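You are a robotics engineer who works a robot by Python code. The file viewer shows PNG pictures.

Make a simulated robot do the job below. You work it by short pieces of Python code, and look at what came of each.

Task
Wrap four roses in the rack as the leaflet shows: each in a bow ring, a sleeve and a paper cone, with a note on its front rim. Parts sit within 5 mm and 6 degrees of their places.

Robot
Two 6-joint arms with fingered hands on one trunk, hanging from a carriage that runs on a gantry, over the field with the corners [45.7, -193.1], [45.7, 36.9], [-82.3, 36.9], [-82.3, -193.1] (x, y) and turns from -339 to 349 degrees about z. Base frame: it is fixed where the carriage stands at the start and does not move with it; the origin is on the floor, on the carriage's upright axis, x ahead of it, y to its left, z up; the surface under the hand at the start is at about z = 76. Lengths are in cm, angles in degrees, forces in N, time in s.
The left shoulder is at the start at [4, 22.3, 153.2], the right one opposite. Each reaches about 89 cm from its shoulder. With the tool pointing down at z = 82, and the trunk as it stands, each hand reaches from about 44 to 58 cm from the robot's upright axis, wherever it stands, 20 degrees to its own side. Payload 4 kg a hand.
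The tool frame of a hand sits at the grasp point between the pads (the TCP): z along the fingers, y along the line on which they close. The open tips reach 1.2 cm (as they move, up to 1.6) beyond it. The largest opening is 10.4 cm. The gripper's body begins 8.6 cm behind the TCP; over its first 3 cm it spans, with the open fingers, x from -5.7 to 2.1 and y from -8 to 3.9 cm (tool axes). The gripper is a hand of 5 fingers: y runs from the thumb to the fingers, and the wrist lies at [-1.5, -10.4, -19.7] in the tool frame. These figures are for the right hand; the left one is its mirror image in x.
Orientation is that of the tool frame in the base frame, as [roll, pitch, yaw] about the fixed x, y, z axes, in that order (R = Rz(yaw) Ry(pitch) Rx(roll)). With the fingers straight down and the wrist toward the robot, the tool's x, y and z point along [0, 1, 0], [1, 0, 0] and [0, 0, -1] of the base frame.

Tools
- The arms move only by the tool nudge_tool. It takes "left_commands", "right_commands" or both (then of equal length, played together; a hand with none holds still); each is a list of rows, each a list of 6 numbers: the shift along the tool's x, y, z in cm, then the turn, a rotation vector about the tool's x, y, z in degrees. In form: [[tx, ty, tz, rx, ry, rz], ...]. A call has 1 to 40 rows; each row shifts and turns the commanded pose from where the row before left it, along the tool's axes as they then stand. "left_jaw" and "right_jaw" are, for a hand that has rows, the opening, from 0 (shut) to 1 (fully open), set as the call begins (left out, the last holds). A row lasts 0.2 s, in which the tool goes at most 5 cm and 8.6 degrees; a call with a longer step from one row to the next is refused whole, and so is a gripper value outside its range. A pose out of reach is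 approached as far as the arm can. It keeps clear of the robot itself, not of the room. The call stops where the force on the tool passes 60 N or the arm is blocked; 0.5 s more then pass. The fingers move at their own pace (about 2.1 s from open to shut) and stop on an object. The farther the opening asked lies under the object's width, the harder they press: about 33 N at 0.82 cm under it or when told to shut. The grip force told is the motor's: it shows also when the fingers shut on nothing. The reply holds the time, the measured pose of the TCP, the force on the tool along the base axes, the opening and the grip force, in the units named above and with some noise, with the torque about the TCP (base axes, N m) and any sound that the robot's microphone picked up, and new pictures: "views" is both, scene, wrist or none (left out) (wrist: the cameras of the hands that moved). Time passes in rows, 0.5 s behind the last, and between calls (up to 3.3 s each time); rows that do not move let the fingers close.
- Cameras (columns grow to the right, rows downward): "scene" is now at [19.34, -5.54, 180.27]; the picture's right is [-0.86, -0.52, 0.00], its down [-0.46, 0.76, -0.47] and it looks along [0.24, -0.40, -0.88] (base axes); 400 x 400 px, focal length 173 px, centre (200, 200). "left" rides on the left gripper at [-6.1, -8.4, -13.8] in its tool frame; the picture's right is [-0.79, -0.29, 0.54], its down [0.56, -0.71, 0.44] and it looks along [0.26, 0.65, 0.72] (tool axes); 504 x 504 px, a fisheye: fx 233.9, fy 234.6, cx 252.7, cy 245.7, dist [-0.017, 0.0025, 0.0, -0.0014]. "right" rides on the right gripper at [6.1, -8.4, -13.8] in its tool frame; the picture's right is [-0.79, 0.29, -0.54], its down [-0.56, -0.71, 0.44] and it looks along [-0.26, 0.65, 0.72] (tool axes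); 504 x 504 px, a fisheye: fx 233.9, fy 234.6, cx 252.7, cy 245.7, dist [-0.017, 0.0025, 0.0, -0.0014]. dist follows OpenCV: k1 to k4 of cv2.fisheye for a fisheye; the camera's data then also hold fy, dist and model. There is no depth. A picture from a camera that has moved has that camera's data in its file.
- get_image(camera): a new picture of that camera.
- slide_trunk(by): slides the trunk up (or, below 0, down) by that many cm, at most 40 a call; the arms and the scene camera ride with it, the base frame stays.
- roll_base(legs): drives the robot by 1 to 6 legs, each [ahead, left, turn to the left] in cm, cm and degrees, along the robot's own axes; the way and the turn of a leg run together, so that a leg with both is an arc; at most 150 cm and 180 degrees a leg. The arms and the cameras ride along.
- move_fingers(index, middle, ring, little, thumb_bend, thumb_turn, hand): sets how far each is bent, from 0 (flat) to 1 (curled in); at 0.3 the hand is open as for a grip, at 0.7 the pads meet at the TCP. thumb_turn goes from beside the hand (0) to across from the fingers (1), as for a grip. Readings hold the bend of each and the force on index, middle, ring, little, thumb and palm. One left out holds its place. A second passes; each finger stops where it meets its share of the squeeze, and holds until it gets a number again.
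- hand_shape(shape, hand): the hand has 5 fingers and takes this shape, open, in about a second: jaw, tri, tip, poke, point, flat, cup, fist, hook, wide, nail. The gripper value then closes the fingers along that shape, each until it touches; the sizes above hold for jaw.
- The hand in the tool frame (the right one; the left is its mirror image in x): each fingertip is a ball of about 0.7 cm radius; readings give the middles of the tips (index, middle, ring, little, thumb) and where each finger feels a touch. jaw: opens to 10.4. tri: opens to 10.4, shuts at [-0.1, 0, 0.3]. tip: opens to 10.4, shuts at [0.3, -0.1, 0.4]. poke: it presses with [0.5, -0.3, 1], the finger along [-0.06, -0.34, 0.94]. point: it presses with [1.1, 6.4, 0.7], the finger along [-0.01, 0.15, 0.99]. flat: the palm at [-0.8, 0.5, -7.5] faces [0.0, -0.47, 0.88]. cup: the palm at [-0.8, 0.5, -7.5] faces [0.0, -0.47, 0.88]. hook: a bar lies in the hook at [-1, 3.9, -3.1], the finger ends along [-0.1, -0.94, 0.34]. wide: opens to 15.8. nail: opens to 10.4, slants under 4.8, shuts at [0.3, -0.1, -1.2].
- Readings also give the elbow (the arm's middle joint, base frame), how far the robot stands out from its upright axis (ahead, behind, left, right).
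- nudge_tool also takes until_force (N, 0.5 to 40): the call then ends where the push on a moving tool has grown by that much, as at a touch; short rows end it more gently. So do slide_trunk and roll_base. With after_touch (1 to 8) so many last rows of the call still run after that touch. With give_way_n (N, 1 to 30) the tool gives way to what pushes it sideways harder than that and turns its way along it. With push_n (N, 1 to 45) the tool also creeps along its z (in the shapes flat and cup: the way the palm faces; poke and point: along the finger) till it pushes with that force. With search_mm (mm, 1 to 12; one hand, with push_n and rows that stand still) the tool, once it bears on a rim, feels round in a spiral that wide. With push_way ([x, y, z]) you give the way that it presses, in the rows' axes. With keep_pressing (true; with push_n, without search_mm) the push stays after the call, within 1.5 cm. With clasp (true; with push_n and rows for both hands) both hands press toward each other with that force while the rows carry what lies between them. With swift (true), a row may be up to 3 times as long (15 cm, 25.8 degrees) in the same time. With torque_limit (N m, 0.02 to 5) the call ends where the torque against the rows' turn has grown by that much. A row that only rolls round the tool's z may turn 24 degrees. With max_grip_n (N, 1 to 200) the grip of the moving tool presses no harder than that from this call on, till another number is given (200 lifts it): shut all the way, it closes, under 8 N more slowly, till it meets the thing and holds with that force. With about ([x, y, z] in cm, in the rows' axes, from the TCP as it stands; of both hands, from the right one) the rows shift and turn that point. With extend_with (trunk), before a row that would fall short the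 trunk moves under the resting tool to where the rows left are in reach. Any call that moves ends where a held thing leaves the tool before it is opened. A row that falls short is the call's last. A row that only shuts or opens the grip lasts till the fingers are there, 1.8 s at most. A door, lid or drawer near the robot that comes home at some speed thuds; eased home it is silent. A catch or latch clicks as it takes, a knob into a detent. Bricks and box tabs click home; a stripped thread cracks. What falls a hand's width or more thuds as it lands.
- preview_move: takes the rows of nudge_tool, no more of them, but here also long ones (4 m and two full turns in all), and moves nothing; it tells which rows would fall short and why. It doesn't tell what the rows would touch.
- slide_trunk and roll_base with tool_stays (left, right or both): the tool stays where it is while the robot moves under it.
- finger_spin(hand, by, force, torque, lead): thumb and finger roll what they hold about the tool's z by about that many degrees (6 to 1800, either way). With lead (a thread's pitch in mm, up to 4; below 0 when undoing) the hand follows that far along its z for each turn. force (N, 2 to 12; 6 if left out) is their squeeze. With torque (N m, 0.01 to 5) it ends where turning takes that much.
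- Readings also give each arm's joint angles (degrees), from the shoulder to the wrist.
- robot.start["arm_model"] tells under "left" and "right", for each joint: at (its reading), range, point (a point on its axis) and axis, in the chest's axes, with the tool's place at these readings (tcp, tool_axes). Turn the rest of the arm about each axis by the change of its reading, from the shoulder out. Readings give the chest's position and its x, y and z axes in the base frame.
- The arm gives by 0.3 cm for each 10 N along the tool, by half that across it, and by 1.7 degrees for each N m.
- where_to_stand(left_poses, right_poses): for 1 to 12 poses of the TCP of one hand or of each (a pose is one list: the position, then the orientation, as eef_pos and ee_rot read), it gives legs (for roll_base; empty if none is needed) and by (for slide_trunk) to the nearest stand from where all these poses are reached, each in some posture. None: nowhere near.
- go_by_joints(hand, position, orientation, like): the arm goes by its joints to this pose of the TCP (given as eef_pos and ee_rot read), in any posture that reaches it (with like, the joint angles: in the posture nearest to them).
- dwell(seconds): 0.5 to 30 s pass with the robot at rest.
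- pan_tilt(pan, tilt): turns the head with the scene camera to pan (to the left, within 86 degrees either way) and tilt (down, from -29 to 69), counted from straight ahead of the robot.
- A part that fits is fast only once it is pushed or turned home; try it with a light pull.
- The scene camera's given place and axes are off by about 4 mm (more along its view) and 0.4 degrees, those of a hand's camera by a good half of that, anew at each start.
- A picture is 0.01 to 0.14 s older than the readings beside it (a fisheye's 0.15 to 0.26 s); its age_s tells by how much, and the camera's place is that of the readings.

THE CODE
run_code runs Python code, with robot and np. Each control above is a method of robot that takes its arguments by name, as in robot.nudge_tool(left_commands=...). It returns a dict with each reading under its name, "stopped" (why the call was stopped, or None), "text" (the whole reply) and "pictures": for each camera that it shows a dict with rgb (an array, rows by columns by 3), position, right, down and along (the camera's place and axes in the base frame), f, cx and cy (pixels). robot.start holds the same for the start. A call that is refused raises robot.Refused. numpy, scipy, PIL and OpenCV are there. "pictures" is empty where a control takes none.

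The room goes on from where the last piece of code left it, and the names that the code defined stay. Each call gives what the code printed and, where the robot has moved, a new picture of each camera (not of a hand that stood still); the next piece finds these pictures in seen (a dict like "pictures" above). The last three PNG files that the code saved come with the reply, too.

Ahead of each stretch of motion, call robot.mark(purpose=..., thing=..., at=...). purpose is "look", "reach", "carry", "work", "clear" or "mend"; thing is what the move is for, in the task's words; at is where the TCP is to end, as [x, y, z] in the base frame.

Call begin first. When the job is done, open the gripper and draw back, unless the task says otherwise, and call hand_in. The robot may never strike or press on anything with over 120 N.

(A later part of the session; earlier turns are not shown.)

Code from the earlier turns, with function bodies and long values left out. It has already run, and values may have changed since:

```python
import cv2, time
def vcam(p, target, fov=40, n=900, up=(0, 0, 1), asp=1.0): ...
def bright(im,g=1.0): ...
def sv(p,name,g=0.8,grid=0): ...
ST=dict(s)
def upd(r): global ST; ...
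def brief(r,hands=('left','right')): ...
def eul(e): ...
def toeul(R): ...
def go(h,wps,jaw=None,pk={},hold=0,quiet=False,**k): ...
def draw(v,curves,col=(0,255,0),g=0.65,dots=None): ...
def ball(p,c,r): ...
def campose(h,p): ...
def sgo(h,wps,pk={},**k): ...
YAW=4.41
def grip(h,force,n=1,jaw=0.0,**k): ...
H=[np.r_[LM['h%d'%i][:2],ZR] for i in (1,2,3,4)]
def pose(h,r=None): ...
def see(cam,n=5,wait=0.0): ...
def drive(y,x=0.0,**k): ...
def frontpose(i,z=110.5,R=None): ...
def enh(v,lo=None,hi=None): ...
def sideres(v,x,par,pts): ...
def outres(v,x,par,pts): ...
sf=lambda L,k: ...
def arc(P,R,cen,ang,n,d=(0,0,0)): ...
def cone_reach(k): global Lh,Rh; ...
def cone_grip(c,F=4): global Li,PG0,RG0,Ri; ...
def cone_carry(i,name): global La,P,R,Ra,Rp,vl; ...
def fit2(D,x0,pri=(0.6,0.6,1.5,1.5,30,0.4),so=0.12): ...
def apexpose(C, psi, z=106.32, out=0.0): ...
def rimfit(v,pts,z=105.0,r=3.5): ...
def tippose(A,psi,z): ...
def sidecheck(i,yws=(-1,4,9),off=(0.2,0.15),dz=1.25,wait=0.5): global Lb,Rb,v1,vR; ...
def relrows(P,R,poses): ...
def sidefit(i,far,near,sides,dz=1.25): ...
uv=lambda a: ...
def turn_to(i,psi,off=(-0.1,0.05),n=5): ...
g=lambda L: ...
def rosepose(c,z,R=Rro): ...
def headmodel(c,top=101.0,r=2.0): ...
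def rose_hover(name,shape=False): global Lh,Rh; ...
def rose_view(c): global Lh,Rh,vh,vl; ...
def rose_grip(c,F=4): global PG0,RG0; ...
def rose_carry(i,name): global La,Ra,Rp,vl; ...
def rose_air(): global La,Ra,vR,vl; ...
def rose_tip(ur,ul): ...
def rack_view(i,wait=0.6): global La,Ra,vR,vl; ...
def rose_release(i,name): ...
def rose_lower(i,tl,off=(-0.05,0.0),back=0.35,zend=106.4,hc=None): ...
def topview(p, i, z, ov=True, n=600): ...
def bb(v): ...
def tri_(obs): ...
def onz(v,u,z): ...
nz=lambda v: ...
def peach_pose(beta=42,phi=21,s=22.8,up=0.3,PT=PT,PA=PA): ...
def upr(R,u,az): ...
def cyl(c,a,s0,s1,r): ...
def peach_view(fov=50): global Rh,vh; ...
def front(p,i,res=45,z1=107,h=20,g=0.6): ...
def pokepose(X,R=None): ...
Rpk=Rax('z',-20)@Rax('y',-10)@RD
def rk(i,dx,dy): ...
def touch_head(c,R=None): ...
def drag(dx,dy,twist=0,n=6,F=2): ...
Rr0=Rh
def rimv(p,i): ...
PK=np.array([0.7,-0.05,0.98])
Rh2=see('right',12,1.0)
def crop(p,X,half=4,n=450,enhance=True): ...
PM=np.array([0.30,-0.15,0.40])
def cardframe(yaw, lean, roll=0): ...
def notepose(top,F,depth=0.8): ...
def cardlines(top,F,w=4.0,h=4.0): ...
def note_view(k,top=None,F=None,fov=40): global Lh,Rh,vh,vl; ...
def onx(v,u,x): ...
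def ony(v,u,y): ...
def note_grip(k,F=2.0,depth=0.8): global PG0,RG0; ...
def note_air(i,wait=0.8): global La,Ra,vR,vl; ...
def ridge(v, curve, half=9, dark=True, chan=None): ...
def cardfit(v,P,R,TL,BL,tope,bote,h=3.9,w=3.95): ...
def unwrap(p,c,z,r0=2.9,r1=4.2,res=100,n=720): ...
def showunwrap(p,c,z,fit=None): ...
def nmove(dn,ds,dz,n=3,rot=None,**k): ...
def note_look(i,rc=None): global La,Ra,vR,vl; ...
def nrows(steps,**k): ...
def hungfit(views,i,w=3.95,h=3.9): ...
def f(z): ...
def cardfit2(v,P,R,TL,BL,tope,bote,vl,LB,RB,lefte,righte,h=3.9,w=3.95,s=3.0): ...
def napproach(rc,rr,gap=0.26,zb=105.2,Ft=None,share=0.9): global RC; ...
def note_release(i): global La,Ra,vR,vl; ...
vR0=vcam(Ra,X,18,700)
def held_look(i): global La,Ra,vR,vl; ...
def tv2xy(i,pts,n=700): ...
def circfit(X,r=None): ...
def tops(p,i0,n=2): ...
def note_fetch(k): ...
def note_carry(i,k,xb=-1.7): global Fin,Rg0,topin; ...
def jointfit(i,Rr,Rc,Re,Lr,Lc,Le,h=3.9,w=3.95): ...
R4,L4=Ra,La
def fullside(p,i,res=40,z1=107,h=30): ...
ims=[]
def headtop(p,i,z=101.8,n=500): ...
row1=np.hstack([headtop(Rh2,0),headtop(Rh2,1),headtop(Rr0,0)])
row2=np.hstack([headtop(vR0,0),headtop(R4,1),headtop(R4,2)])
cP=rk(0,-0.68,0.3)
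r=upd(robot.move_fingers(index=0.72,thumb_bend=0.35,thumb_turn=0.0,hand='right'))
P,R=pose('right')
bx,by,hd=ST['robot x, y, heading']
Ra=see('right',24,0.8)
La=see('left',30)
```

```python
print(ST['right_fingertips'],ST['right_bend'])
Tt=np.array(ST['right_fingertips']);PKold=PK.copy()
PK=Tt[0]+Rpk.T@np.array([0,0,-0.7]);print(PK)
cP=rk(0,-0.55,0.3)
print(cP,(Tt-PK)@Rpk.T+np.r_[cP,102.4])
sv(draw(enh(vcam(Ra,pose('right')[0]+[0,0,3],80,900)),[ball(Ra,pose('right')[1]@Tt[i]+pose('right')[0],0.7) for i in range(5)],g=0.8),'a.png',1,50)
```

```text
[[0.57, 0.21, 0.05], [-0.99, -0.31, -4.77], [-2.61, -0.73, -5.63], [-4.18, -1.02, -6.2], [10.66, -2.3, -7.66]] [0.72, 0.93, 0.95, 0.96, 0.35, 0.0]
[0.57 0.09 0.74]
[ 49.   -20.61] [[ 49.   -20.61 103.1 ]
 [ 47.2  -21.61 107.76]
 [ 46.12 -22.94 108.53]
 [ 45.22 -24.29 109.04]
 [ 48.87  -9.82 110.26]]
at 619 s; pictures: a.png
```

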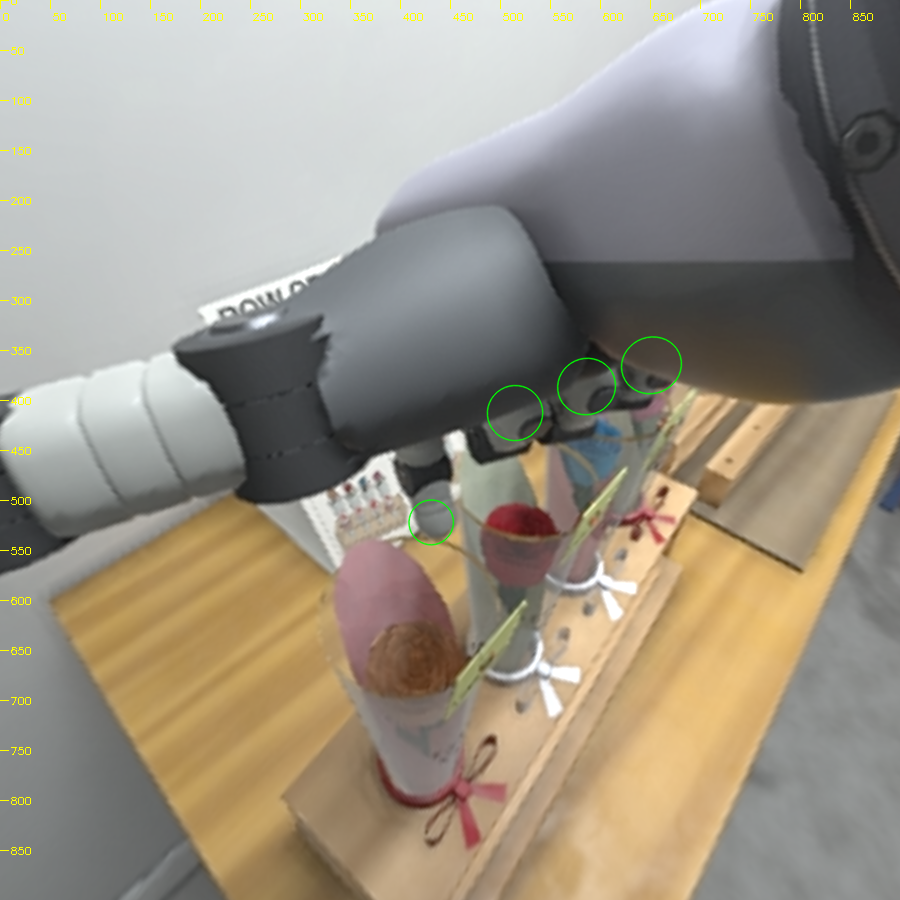

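```python
Pa,Ra_=pokepose(np.r_[cP,102.9]);Pb,_=pokepose(np.r_[cP,107.5])
sgo('right',[(Pb,Ra_,1.5),(Pa,Ra_)],pk=dict(v=1.3))
P,R=pose('right');dn=R.T@np.array([0,0,-0.1])
r=upd(robot.nudge_tool(right_commands=[list(dn)+[0,0,0]]*9,until_force=1.3));brief(r,('right',))
P,R=pose('right');print('tip at',P+R@PK,r['right_fingertips'][0])
Ra=see('right',16,0.6);La=see('left',24)
sv(np.hstack([headtop(Ra,0),draw(enh(vcam(Ra,np.r_[H[0][:2],104],45,500)),[],g=1)]),'a.png',1,50)
sv(draw(enh(vcam(La,[48.5,-21,104.5],16,900)),[],g=1),'b.png',1,50)
```

```text
right 8 rows; err 0.0 qmin [  3.  -5.   0. 113. -19. -86.  15.] qmax [  8.  -2.   0. 123. -15. -71.  18.] maxstep 3.0 end [  3.  -4.   0. 113. -19. -71.  17.]
t 621.3 stopped None base [-1.37, 8.89, -0.3] chest [-1.65, 8.87, 143.12]
  right [48.64, -20.94, 103.58] [169.9, 0.0, 70.0] F [-0.7, 0.8, -0.5] T [0.0, -0.01, 0.0] w 11.57 g 0.0 ff [0.1, 0.0, 0.1, 0.0, 0.1, 0.1] q [2.9, -4.4, 0.0, 113.1, -18.7, -70.9, 17.0]
  off [ 0.04  0.1  -0.06] [ 0.02 -0.06  0.02]
t 622.9 stopped stopped in row 6 (right hand): the force on the tool changed by as much as was asked; the commanded pose now lies on the row's line, as far along as the tool got base [-1.37, 8.89, -0.3] chest [-1.65, 8.86, 143.12]
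  right [48.61, -21.1, 103.32] [169.9, 0.0, 70.0] F [0.2, 0.3, 1.7] T [0.03, -0.02, -0.01] w 11.63 g 0.4 ff [1.3, 0.1, 0.1, 0.0, 0.0, 0.0] q [2.7, -4.4, 0.0, 112.8, -18.7, -70.3, 17.2]
   right_touch [[0.77, 0.3, 1.02], None, None, None, None]
tip at [ 49.   -20.64 102.65] [0.54, 0.34, 0.28]
at 624 s; pictures: scene, right, a.png, b.png
```

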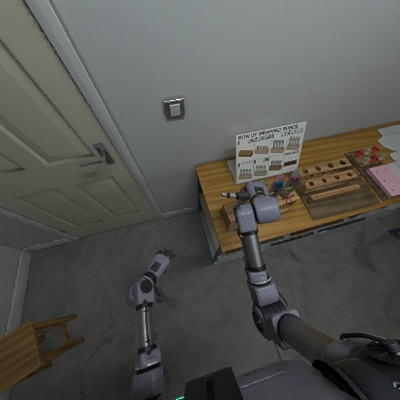

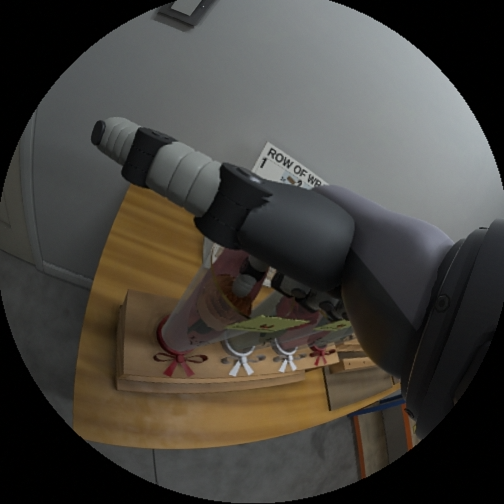

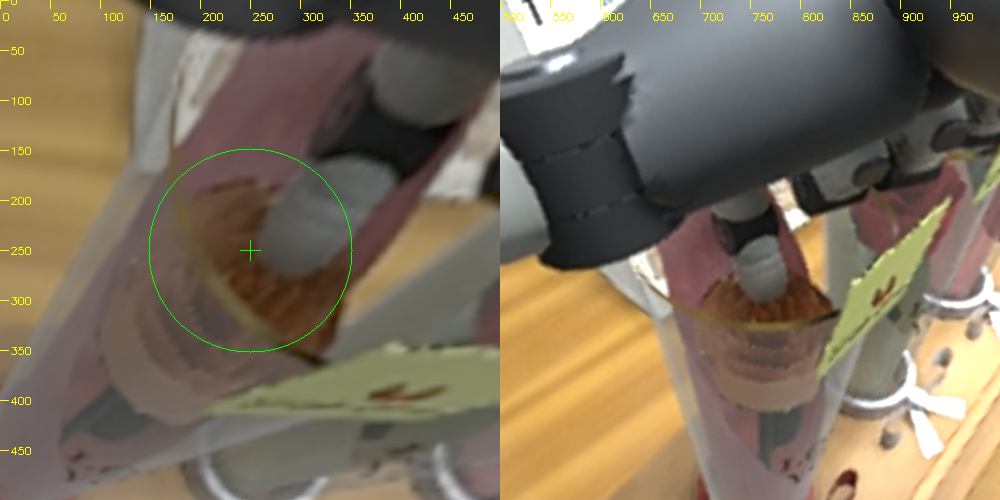

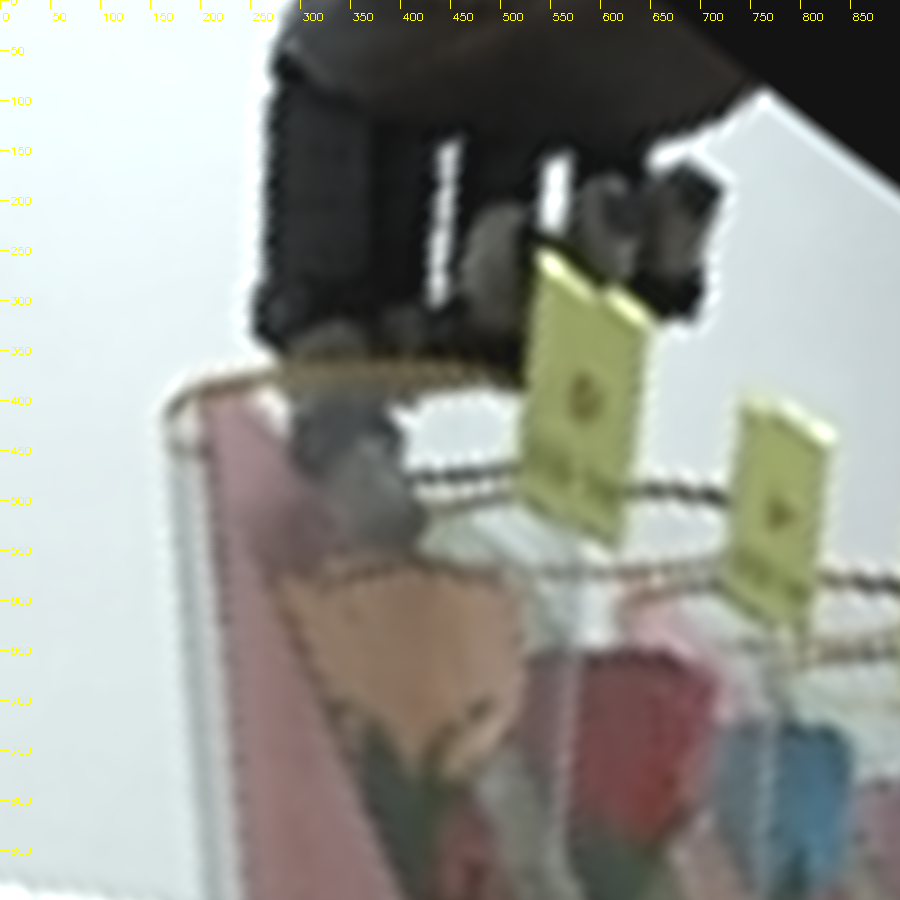

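```python
Rprev,Lprev=Ra,La
drag(0.72,-0.5,F=1.6)
Ra=see('right',16,0.6);La=see('left',24)
sv(np.hstack([headtop(Rprev,0),headtop(Ra,0)]),'a.png',1,50)
sv(np.hstack([draw(enh(vcam(L,[49,-21,102],14,700)),[],g=1) for L in (Lprev,La)]),'b.png',1,50)
```

```text
t 625.7 stopped None base [-1.37, 8.89, -0.3] chest [-1.65, 8.87, 143.12]
  right [49.28, -21.48, 103.21] [169.9, 0.0, 70.0] F [-0.5, 0.8, -0.9] T [-0.04, -0.02, 0.0] w 11.46 g 0.1 ff [0.1, 0.0, 0.0, 0.0, 0.0, 0.0] q [3.7, -3.2, 0.0, 111.4, -17.8, -70.2, 17.8]
tip at [ 49.67 -21.1  102.54] moved [ 0.67 -0.47 -0.08]
at 631 s; pictures: scene, right, a.png, b.png
```

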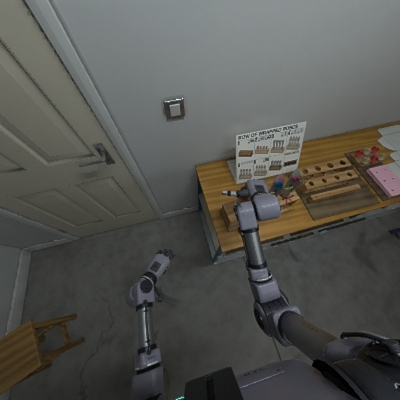

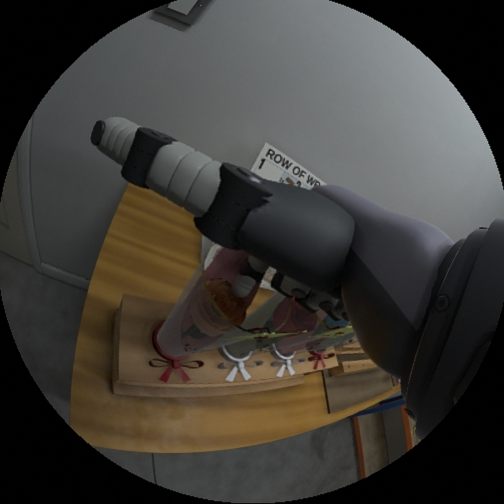

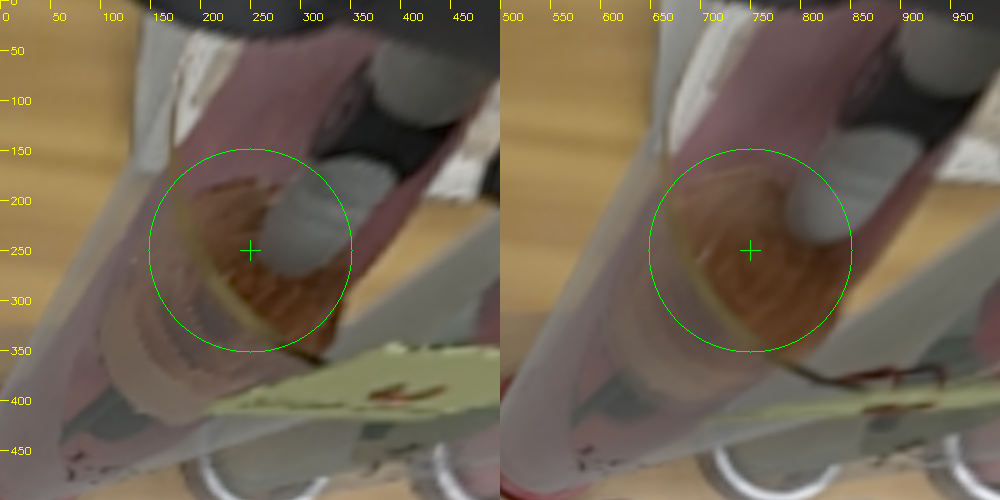

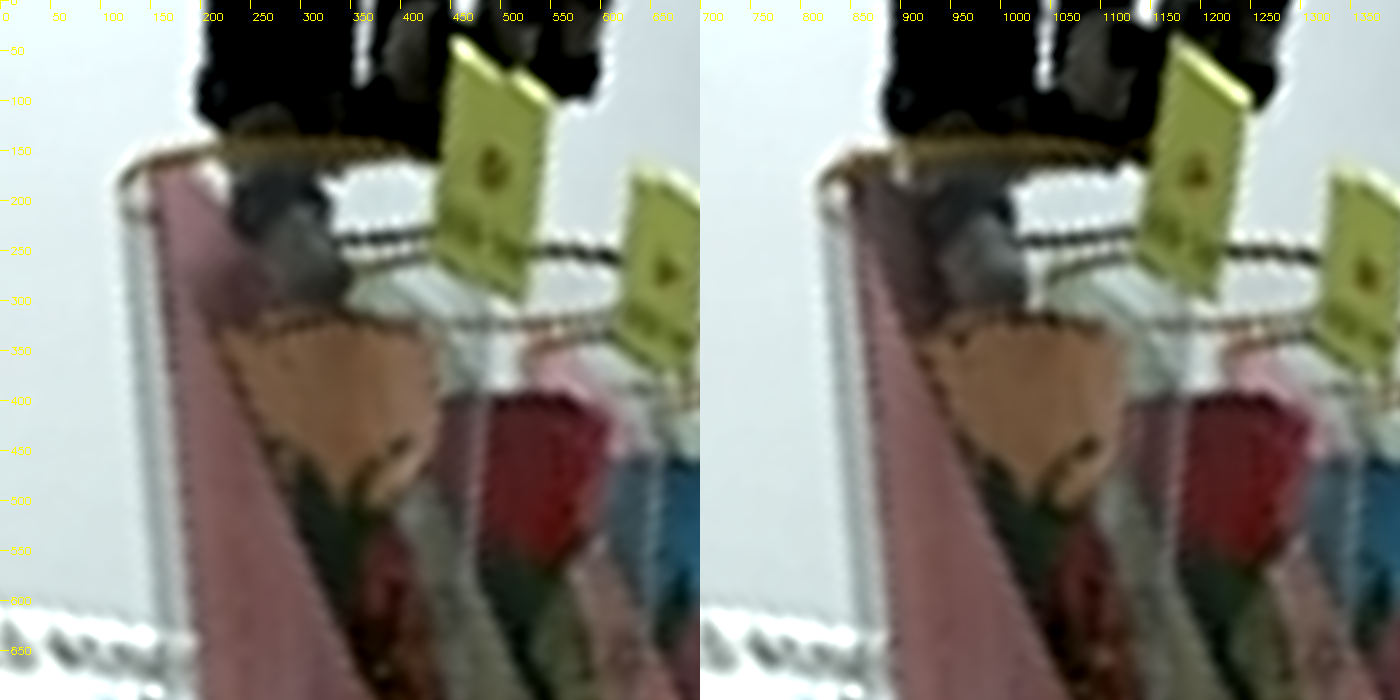

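```python
P,R=pose('right')
robot.mark(purpose='clear',thing='peach rose',at=[round(P[0],1),round(P[1],1),110.5])
go('right',[(P+[0,0,4.8],R,1.5),([47.2,P[1],110.5],R)],pk=dict(v=1.3))
Ra=see('right',30,0.8);La=see('left',40)
sv(np.hstack([headtop(Ra,0),headtop(Ra,1)]),'a.png',1,50)
X=np.r_[rk(0,-3.7,0),104.8]
vR=vcam(Ra,X,18,700);vl=vcam(La,X,10,700)
sv(np.hstack([draw(enh(vR),[],g=1),draw(enh(vl),[],g=1)]),'b.png',1,50)
print(Ra['position'])
```

```text
t 632.7 stopped None base [-1.37, 8.89, -0.3] chest [-1.65, 8.87, 143.12]
  right [47.28, -21.62, 110.46] [169.9, 0.0, 70.0] F [0.7, 0.2, -0.3] T [-0.04, -0.03, -0.02] w 11.64 g 0.1 ff [0.0, 0.0, 0.0, 0.0, 0.0, 0.0] q [7.2, -4.0, 0.0, 123.0, -17.6, -84.4, 13.0]
  off [ 0.08  0.04 -0.05] [-0.03  0.04  0.02]
[ 39.35 -12.39 122.71]
at 633 s; pictures: scene, right, a.png, b.png
```

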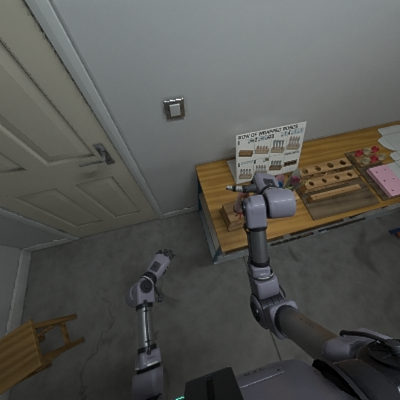

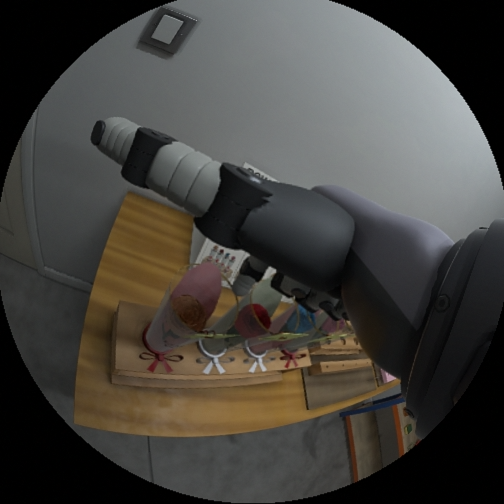

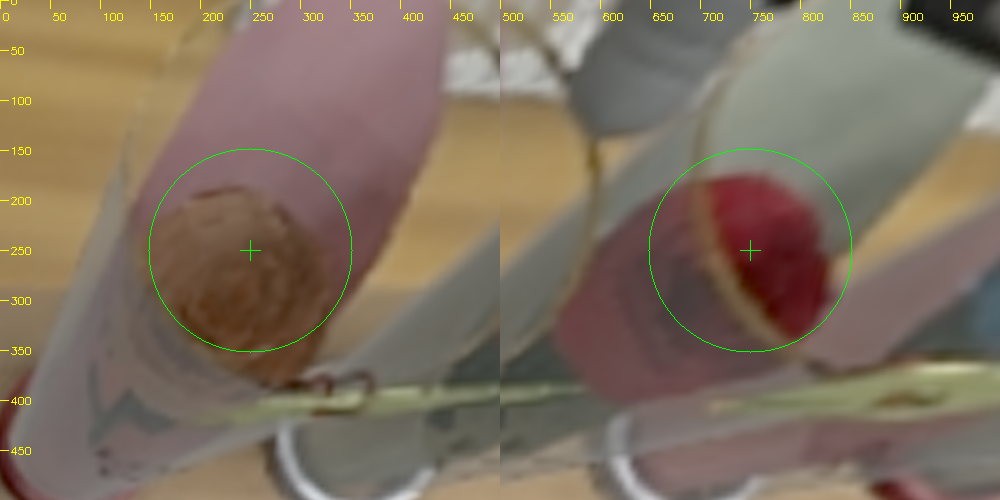

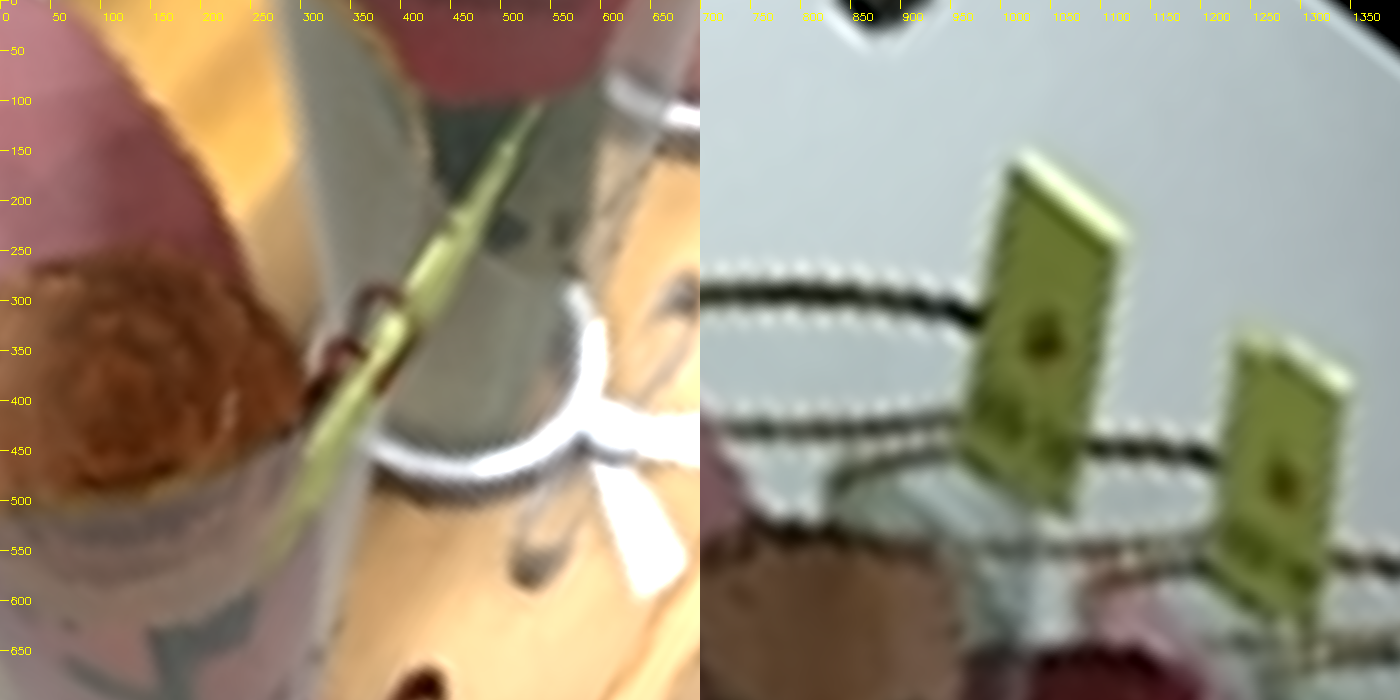

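```python
t,F=hungfit([(vR,{1:(545,98),3:(262,575)},{0:[(310,440),(380,335),(450,222)],2:[(330,480),(420,325)]},4,False),(vl,{0:(310,148),1:(432,243),2:(372,520),3:(250,447)},{},5,True)],0)
sv(np.hstack([draw(enh(vR),cardlines(t,F,3.95,3.9),g=1,col=(255,0,0)),draw(enh(vl),cardlines(t,F,3.95,3.9),g=1,col=(255,0,0))]),'b.png',1,50)
X=np.r_[rk(0,0,0),99];sv(np.hstack([draw(enh(vcam(Ra,X,24,750)),[],g=1),draw(enh(vcam(La,X-[0,0,1],14,750)),[],g=1)]),'a.png',1,50)
```

```text
top [ 45.18 -21.53 106.74] mid [ 45.55 -21.45 104.88] yaw lean roll [ 6.45 11.45  1.2 ] sd [0.04 0.07 0.09 0.49 0.4  0.84] res [-0.6 -0.  -1.3 -1.   0.7 -0.4 -0.1  1.4  1.4 -1.5  1.6  0.9 -0.7 -0.5  0.5 -0.1  1.7  0.5]
at 633 s; pictures: b.png, a.png
```

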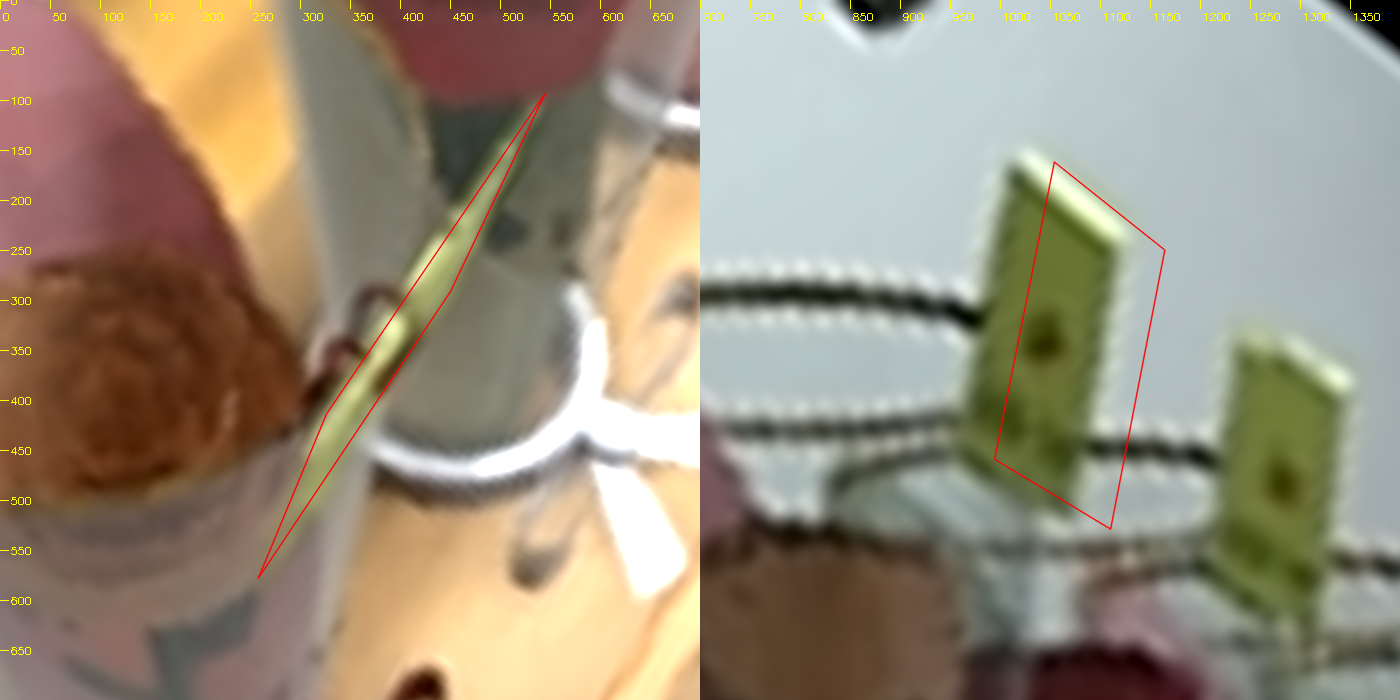

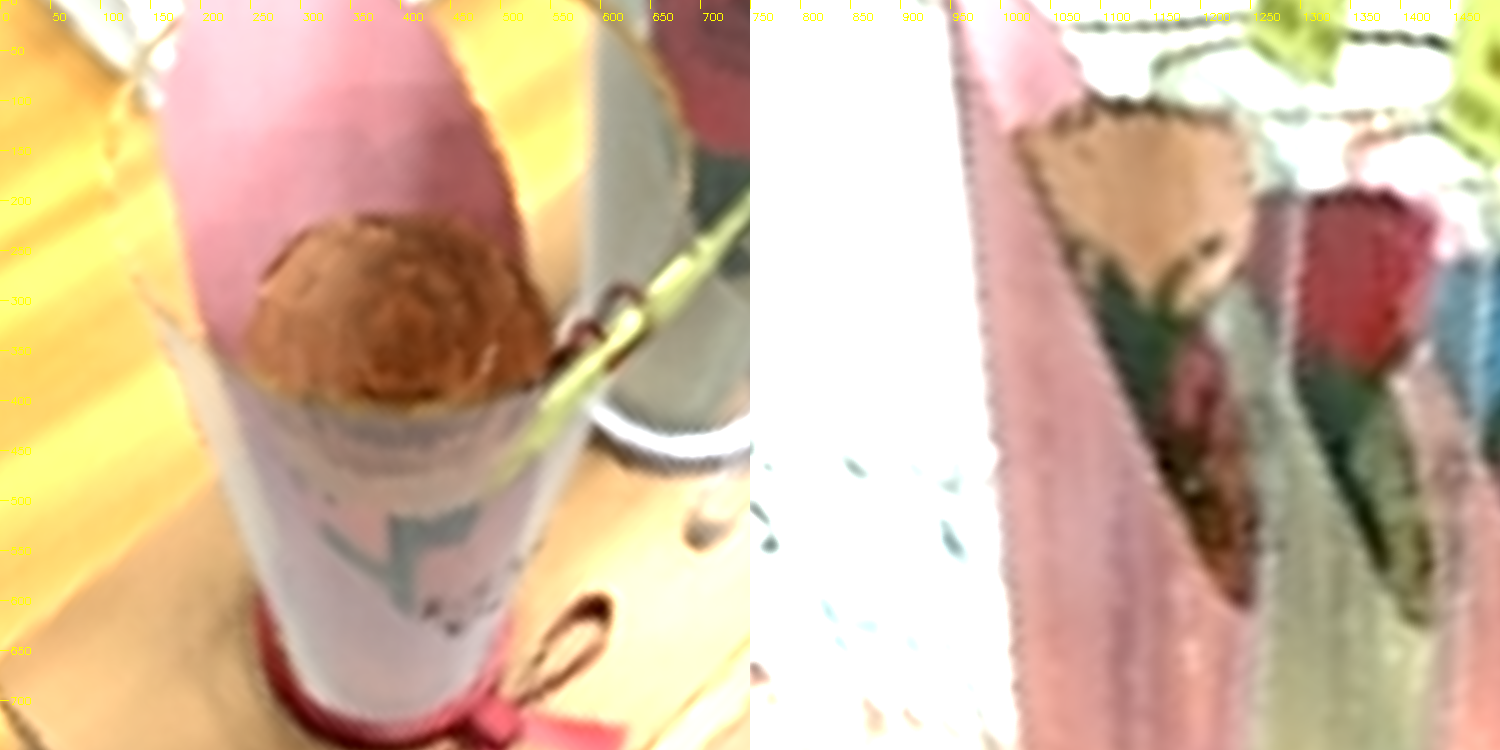

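```python
PK=PKold
Rn1=eul([172.0,-4.0,69.8]);W1=np.r_[np.array([49.39,-21.07])-3.78*uv(YAW)-0.05*uv(YAW+90),106.1];Pn1=W1-Rn1@PM;print(W1,Pn1)
robot.mark(purpose='mend',thing='note',at=[round(float(a),1) for a in Pn1])
r=go('right',[(Pn1+[-0.15,0,4.0],Rn1)],jaw=0.15,pk=dict(v=0.5),max_grip_n=200,hold=2)
print(r['right_shape'],r['right_fingertips'],r['right_bend'])
```

```text
[ 45.63 -21.41 106.1 ] [ 45.6  -21.75 106.5 ]
t 634.7 stopped None base [-1.37, 8.89, -0.3] chest [-1.65, 8.87, 143.12]
  right [45.52, -21.71, 110.42] [172.1, -3.9, 69.9] F [0.0, 1.4, 0.3] T [-0.02, 0.0, -0.01] w 1.68 g 0.1 ff [0.1, 0.0, 0.0, 0.0, 0.1, 0.0] q [4.7, 0.2, 0.0, 127.3, -11.1, -88.2, 17.4]
   left_mean force [-0.28, 0.12, -0.01]
   right_mean force [0.08, -0.17, 0.32]
  off [ 0.   -0.04 -0.05] [-0.09  0.13  0.13]
tip [[0.55, 1.02, 0.39], [-1.09, -0.39, -4.7], [-2.61, -0.75, -5.53], [-4.18, -1.02, -6.2], [0.1, -1.71, 0.37]] [0.68, 0.93, 0.95, 0.96, 0.62, 1.0]
at 635 s; pictures: scene, right
```

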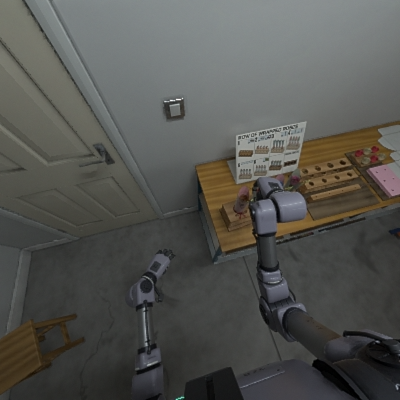

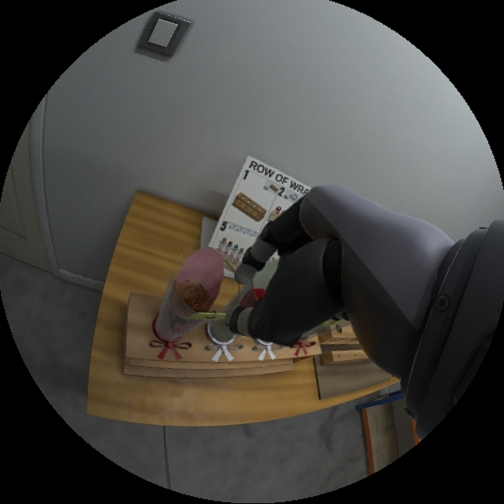

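```python
r=go('right',[(Pn1,Rn1)],pk=dict(v=1.2))
r=grip('right',2.0,n=4);print(r['right_fingertips'])
Ra=see('right',40,0.7);La=see('left',40);X=np.r_[rk(0,-3.7,0),104.8]
vR=vcam(Ra,X,18,700);vl=vcam(La,X,8,700)
sv(np.hstack([draw(enh(vR),[],g=1),draw(enh(vl),[],g=1)]),'b.png',1,50)
im=topview(Ra,0,104.9,ov=False,n=700);im=np.clip((im-im.mean())*1.5+128,0,255).astype(np.uint8).copy();cv2.circle(im,(350,350),int(3.58*70),(0,255,0),1);sv(im,'a.png',1,50)
```

```text
t 636.2 stopped None base [-1.37, 8.89, -0.3] chest [-1.65, 8.87, 143.12]
  right [45.57, -21.63, 106.5] [172.1, -4.3, 69.6] F [0.2, 0.4, 0.0] T [0.01, -0.02, -0.02] w 1.41 g 0.1 ff [0.0, 0.0, 0.0, 0.0, 0.0, 0.1] q [0.8, 0.2, 0.0, 123.1, -11.3, -80.3, 19.6]
  off [0.01 0.08 0.07] [ 0.36  0.02 -0.26]
t 637.5 stopped None base [-1.37, 8.89, -0.3] chest [-1.65, 8.87, 143.12]
  right [45.57, -21.64, 106.5] [172.1, -4.3, 69.6] F [0.4, 0.4, -0.4] T [0.01, -0.01, -0.02] w 0.0 g 2.1 ff [2.5, 0.1, 0.1, 0.0, 2.6, 0.0] q [0.8, 0.2, 0.0, 123.1, -11.3, -80.3, 19.6]
   left_mean force [-0.09, -0.03, 0.08]
   right_mean force [-0.04, 0.02, -0.13]
   right_touch [[0.3, 0.09, 0.36], None, None, None, [0.3, -0.03, 0.4]]
[[0.66, 0.57, 0.38], [-1.01, -0.39, -4.91], [-2.59, -0.68, -5.8], [-4.21, -0.99, -6.43], [0.07, -0.53, 0.34]]
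at 642 s; pictures: scene, right, b.png, a.png
```

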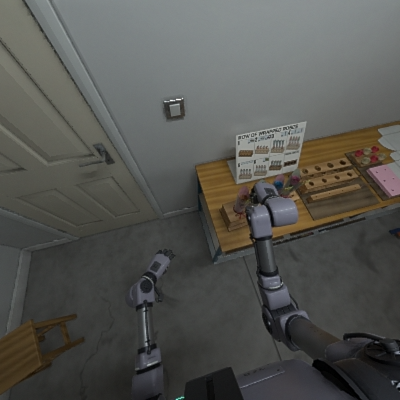

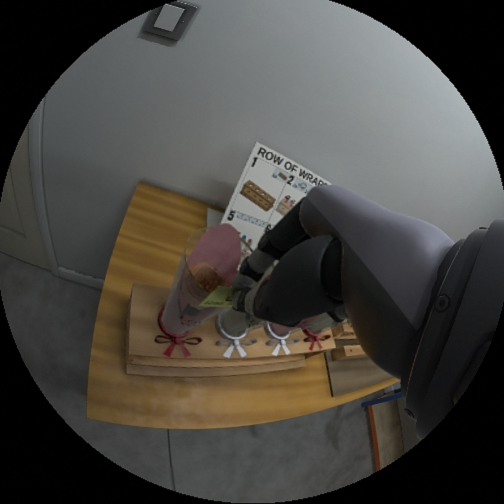

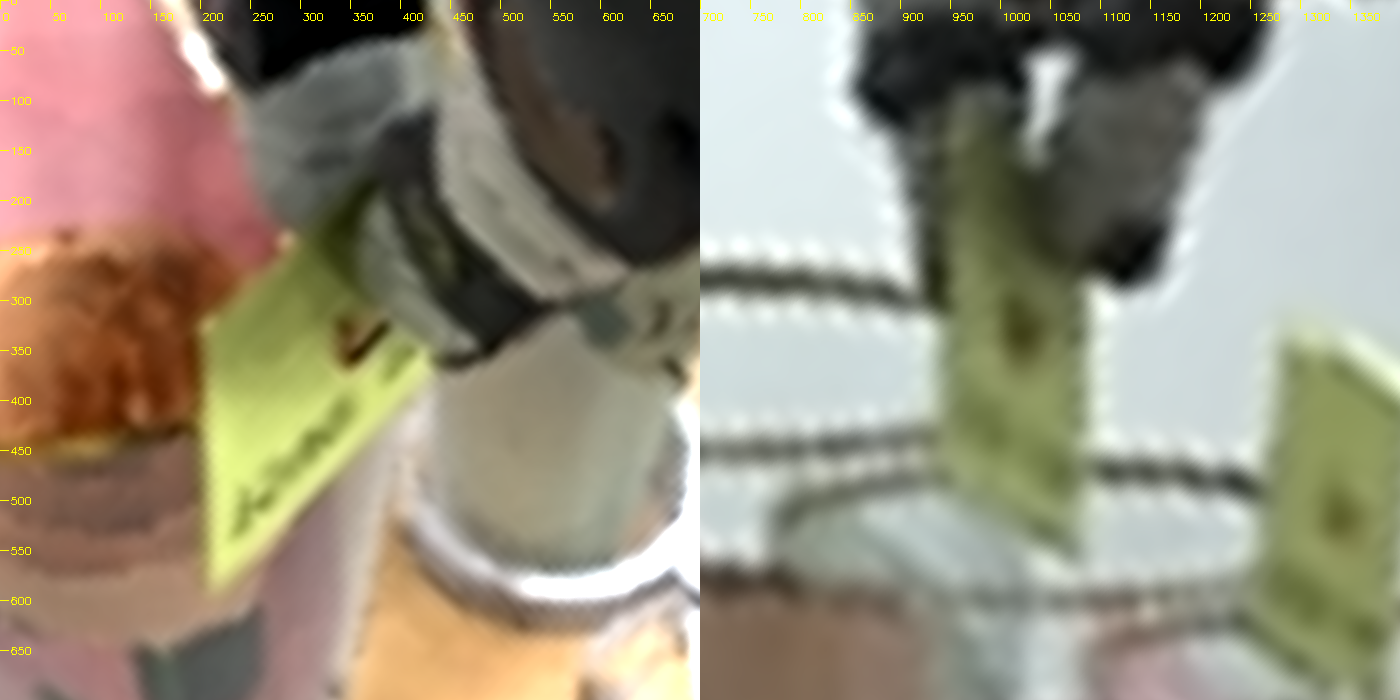

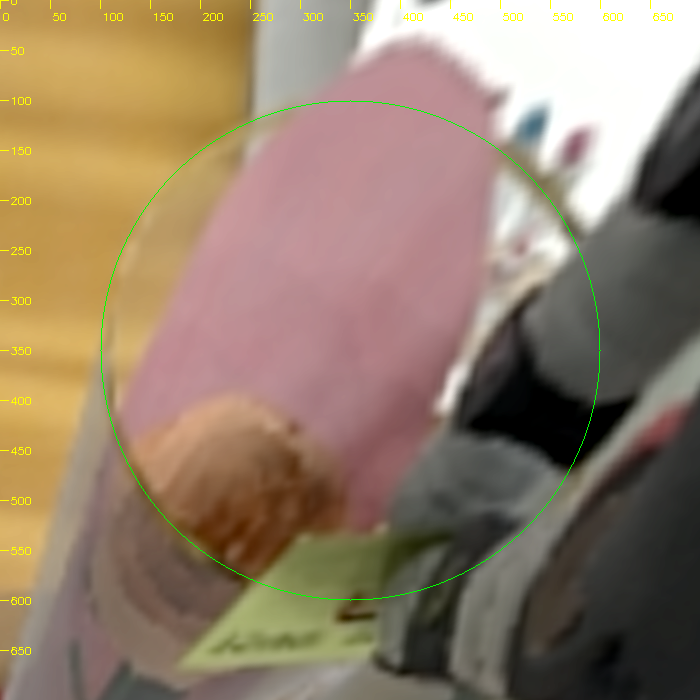

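```python
t,F=hungfit([(vR,{0:(198,322),3:(215,595)},{0:[(290,244),(360,186)],2:[(290,517),(360,441),(430,366)]},3,False),(vl,{2:(384,565),3:(236,482)},{3:[(238,330),(240,150)],1:[(390,300),(388,440)]},6,True)],0)
c1=circfit(tv2xy(0,[(110,350),(112,400),(130,465),(170,530),(215,568),(120,270),(150,200),(200,150),(260,120),(510,145),(560,195)]));print(c1,H[0])
m=t-1.9*F[:,2];d=m[:2]-c1[0][:2];print(d@uv(YAW),d@uv(YAW+90))
Ra2=see('right',20,1.0)
sv(np.hstack([headtop(Ra,0),headtop(Ra2,0)]),'a.png',1,50)
```

```text
top [ 45.98 -21.45 106.78] mid [ 46.02 -21.43 104.88] yaw lean roll [7.2  1.36 0.46] sd [0.06 0.04 0.1  0.51 0.32 0.48] res [-0.2  0.3  1.2 -0.6 -1.4 -0.3 -1.7  0.6 -0.8 -2.1  0.1  0.2  1.1  0.3  1.5  2.  -0.1  0.1]
(array([ 49.52, -21.03,   3.67]), np.float64(0.042737397060730486)) [ 49.57 -20.87  87.98]
-3.5235105976113092 -0.13227688441109503
at 642 s; pictures: a.png
```

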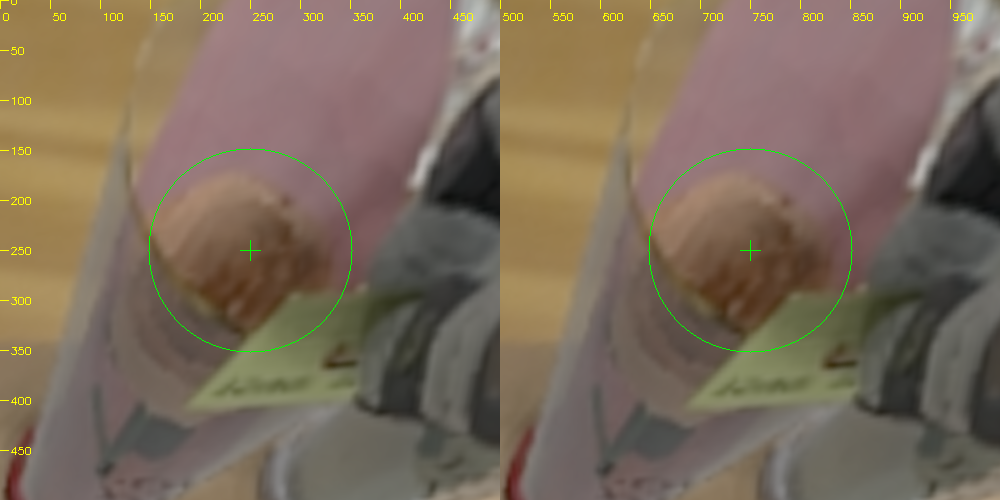

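```python
r=nrows([(-0.05,0.03,0.03),(-0.05,0.04,0),(-0.04,0.04,-0.03)])
note_release(0)
sv(np.hstack([headtop(Ra,0),tops(Ra,0,1)[:400,:640].repeat(1,0)[:400] if False else headtop(Ra,1)]),'a.png',1,50)
```

```text
t 642.9 stopped None base [-1.37, 8.89, -0.3] chest [-1.65, 8.88, 143.12]
  right [45.43, -21.53, 106.58] [172.1, -4.3, 69.6] F [-0.3, -0.4, 0.8] T [0.03, 0.0, 0.02] w 0.0 g 2.1 ff [2.5, 0.0, 0.1, 0.0, 2.6, 0.0] q [0.7, -0.2, 0.0, 123.3, -11.5, -80.3, 19.4]
   right_touch [[0.34, 0.14, 0.37], None, None, None, [0.2, -0.01, 0.38]]
1.25 [0.0, 0.1, 0.0, 0.0, 0.0, 0.0]
t 646.6 stopped None base [-1.37, 8.89, -0.3] chest [-1.65, 8.88, 143.12]
  right [45.12, -21.52, 111.13] [172.1, -4.3, 69.6] F [0.1, -0.2, 0.2] T [-0.01, -0.01, -0.02] w 1.25 g 0.0 ff [0.0, 0.1, 0.0, 0.0, 0.0, 0.1] q [5.0, -0.3, 0.0, 128.2, -11.5, -89.3, 17.5]
  off [-0.04 -0.02  0.07] [-0.01 -0.04  0.04]
at 647 s; pictures: scene, right, b.png, a.png
```

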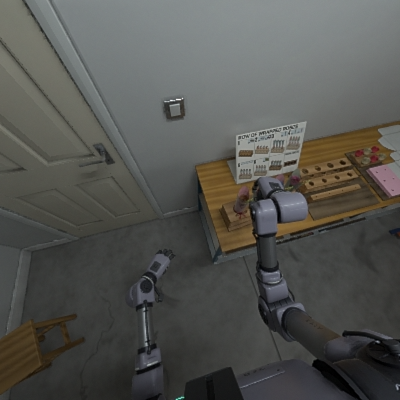

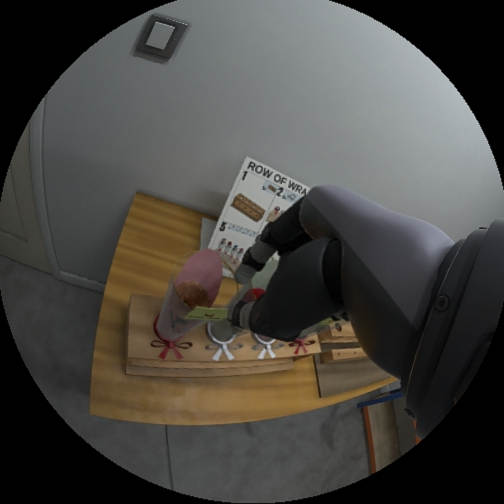

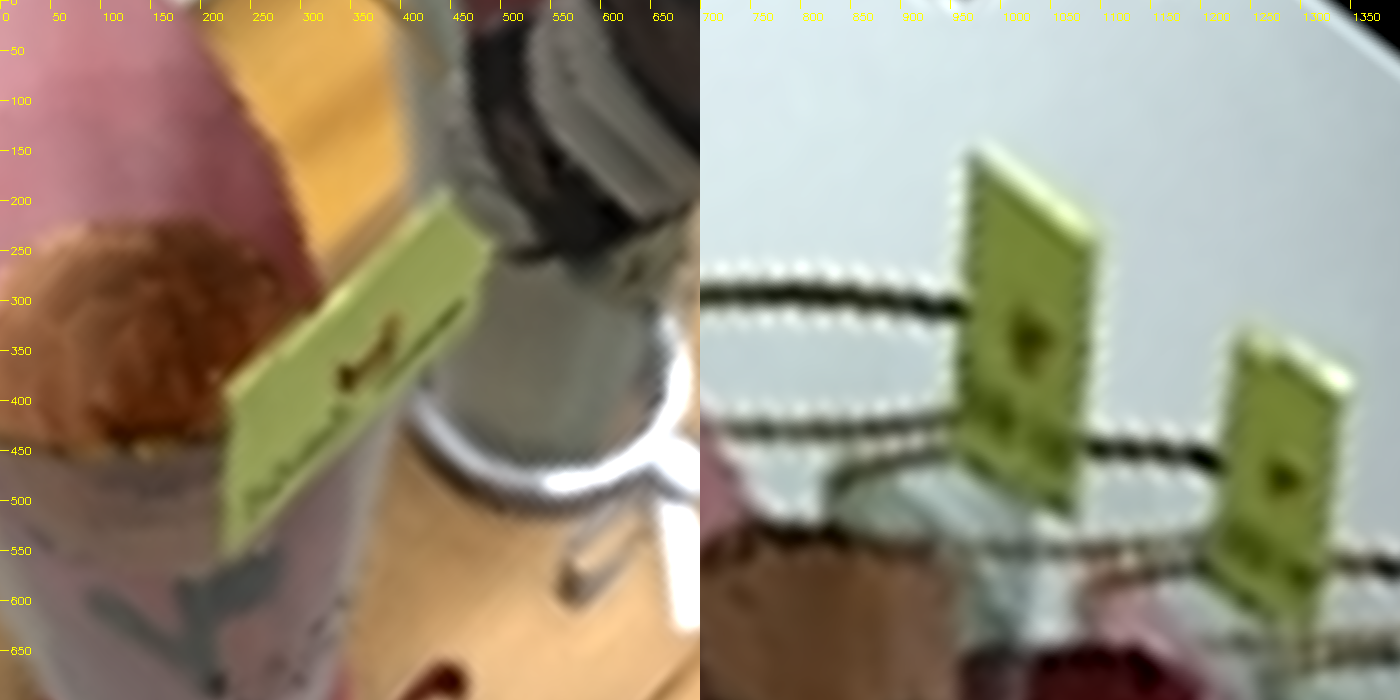

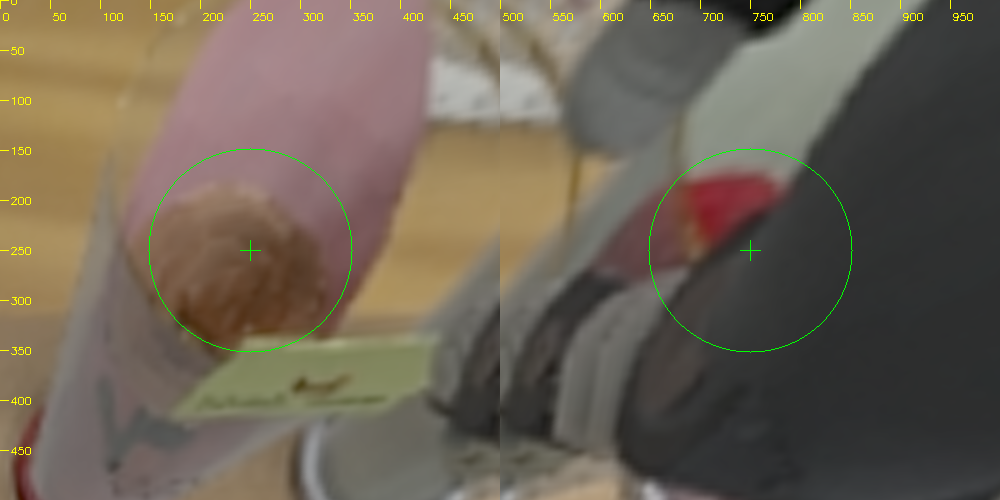

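```python
t,F=hungfit([(vR,{0:(222,386),3:(220,563)},{0:[(310,309),(380,243),(440,189)],2:[(300,485),(380,406),(465,322)]},3,False),(vl,{0:(267,143),1:(402,238),2:(378,522),3:(251,447)},{},5,True)],0)
R5,L5=Ra,La
```

```text
top [ 45.66 -21.19 106.81] mid [ 45.78 -21.14 104.91] yaw lean roll [5.64 3.75 1.22] sd [0.05 0.04 0.09 0.47 0.33 0.5 ] res [ 0.1  0.2  0.2 -0.7 -0.5 -0.5  0.1 -0.   0.4 -0.3 -1.   2.3  1.2 -1.  -0.2  0.  -0.8  1.1  0.2]
at 647 s; pictures: none, as the robot has not moved
```

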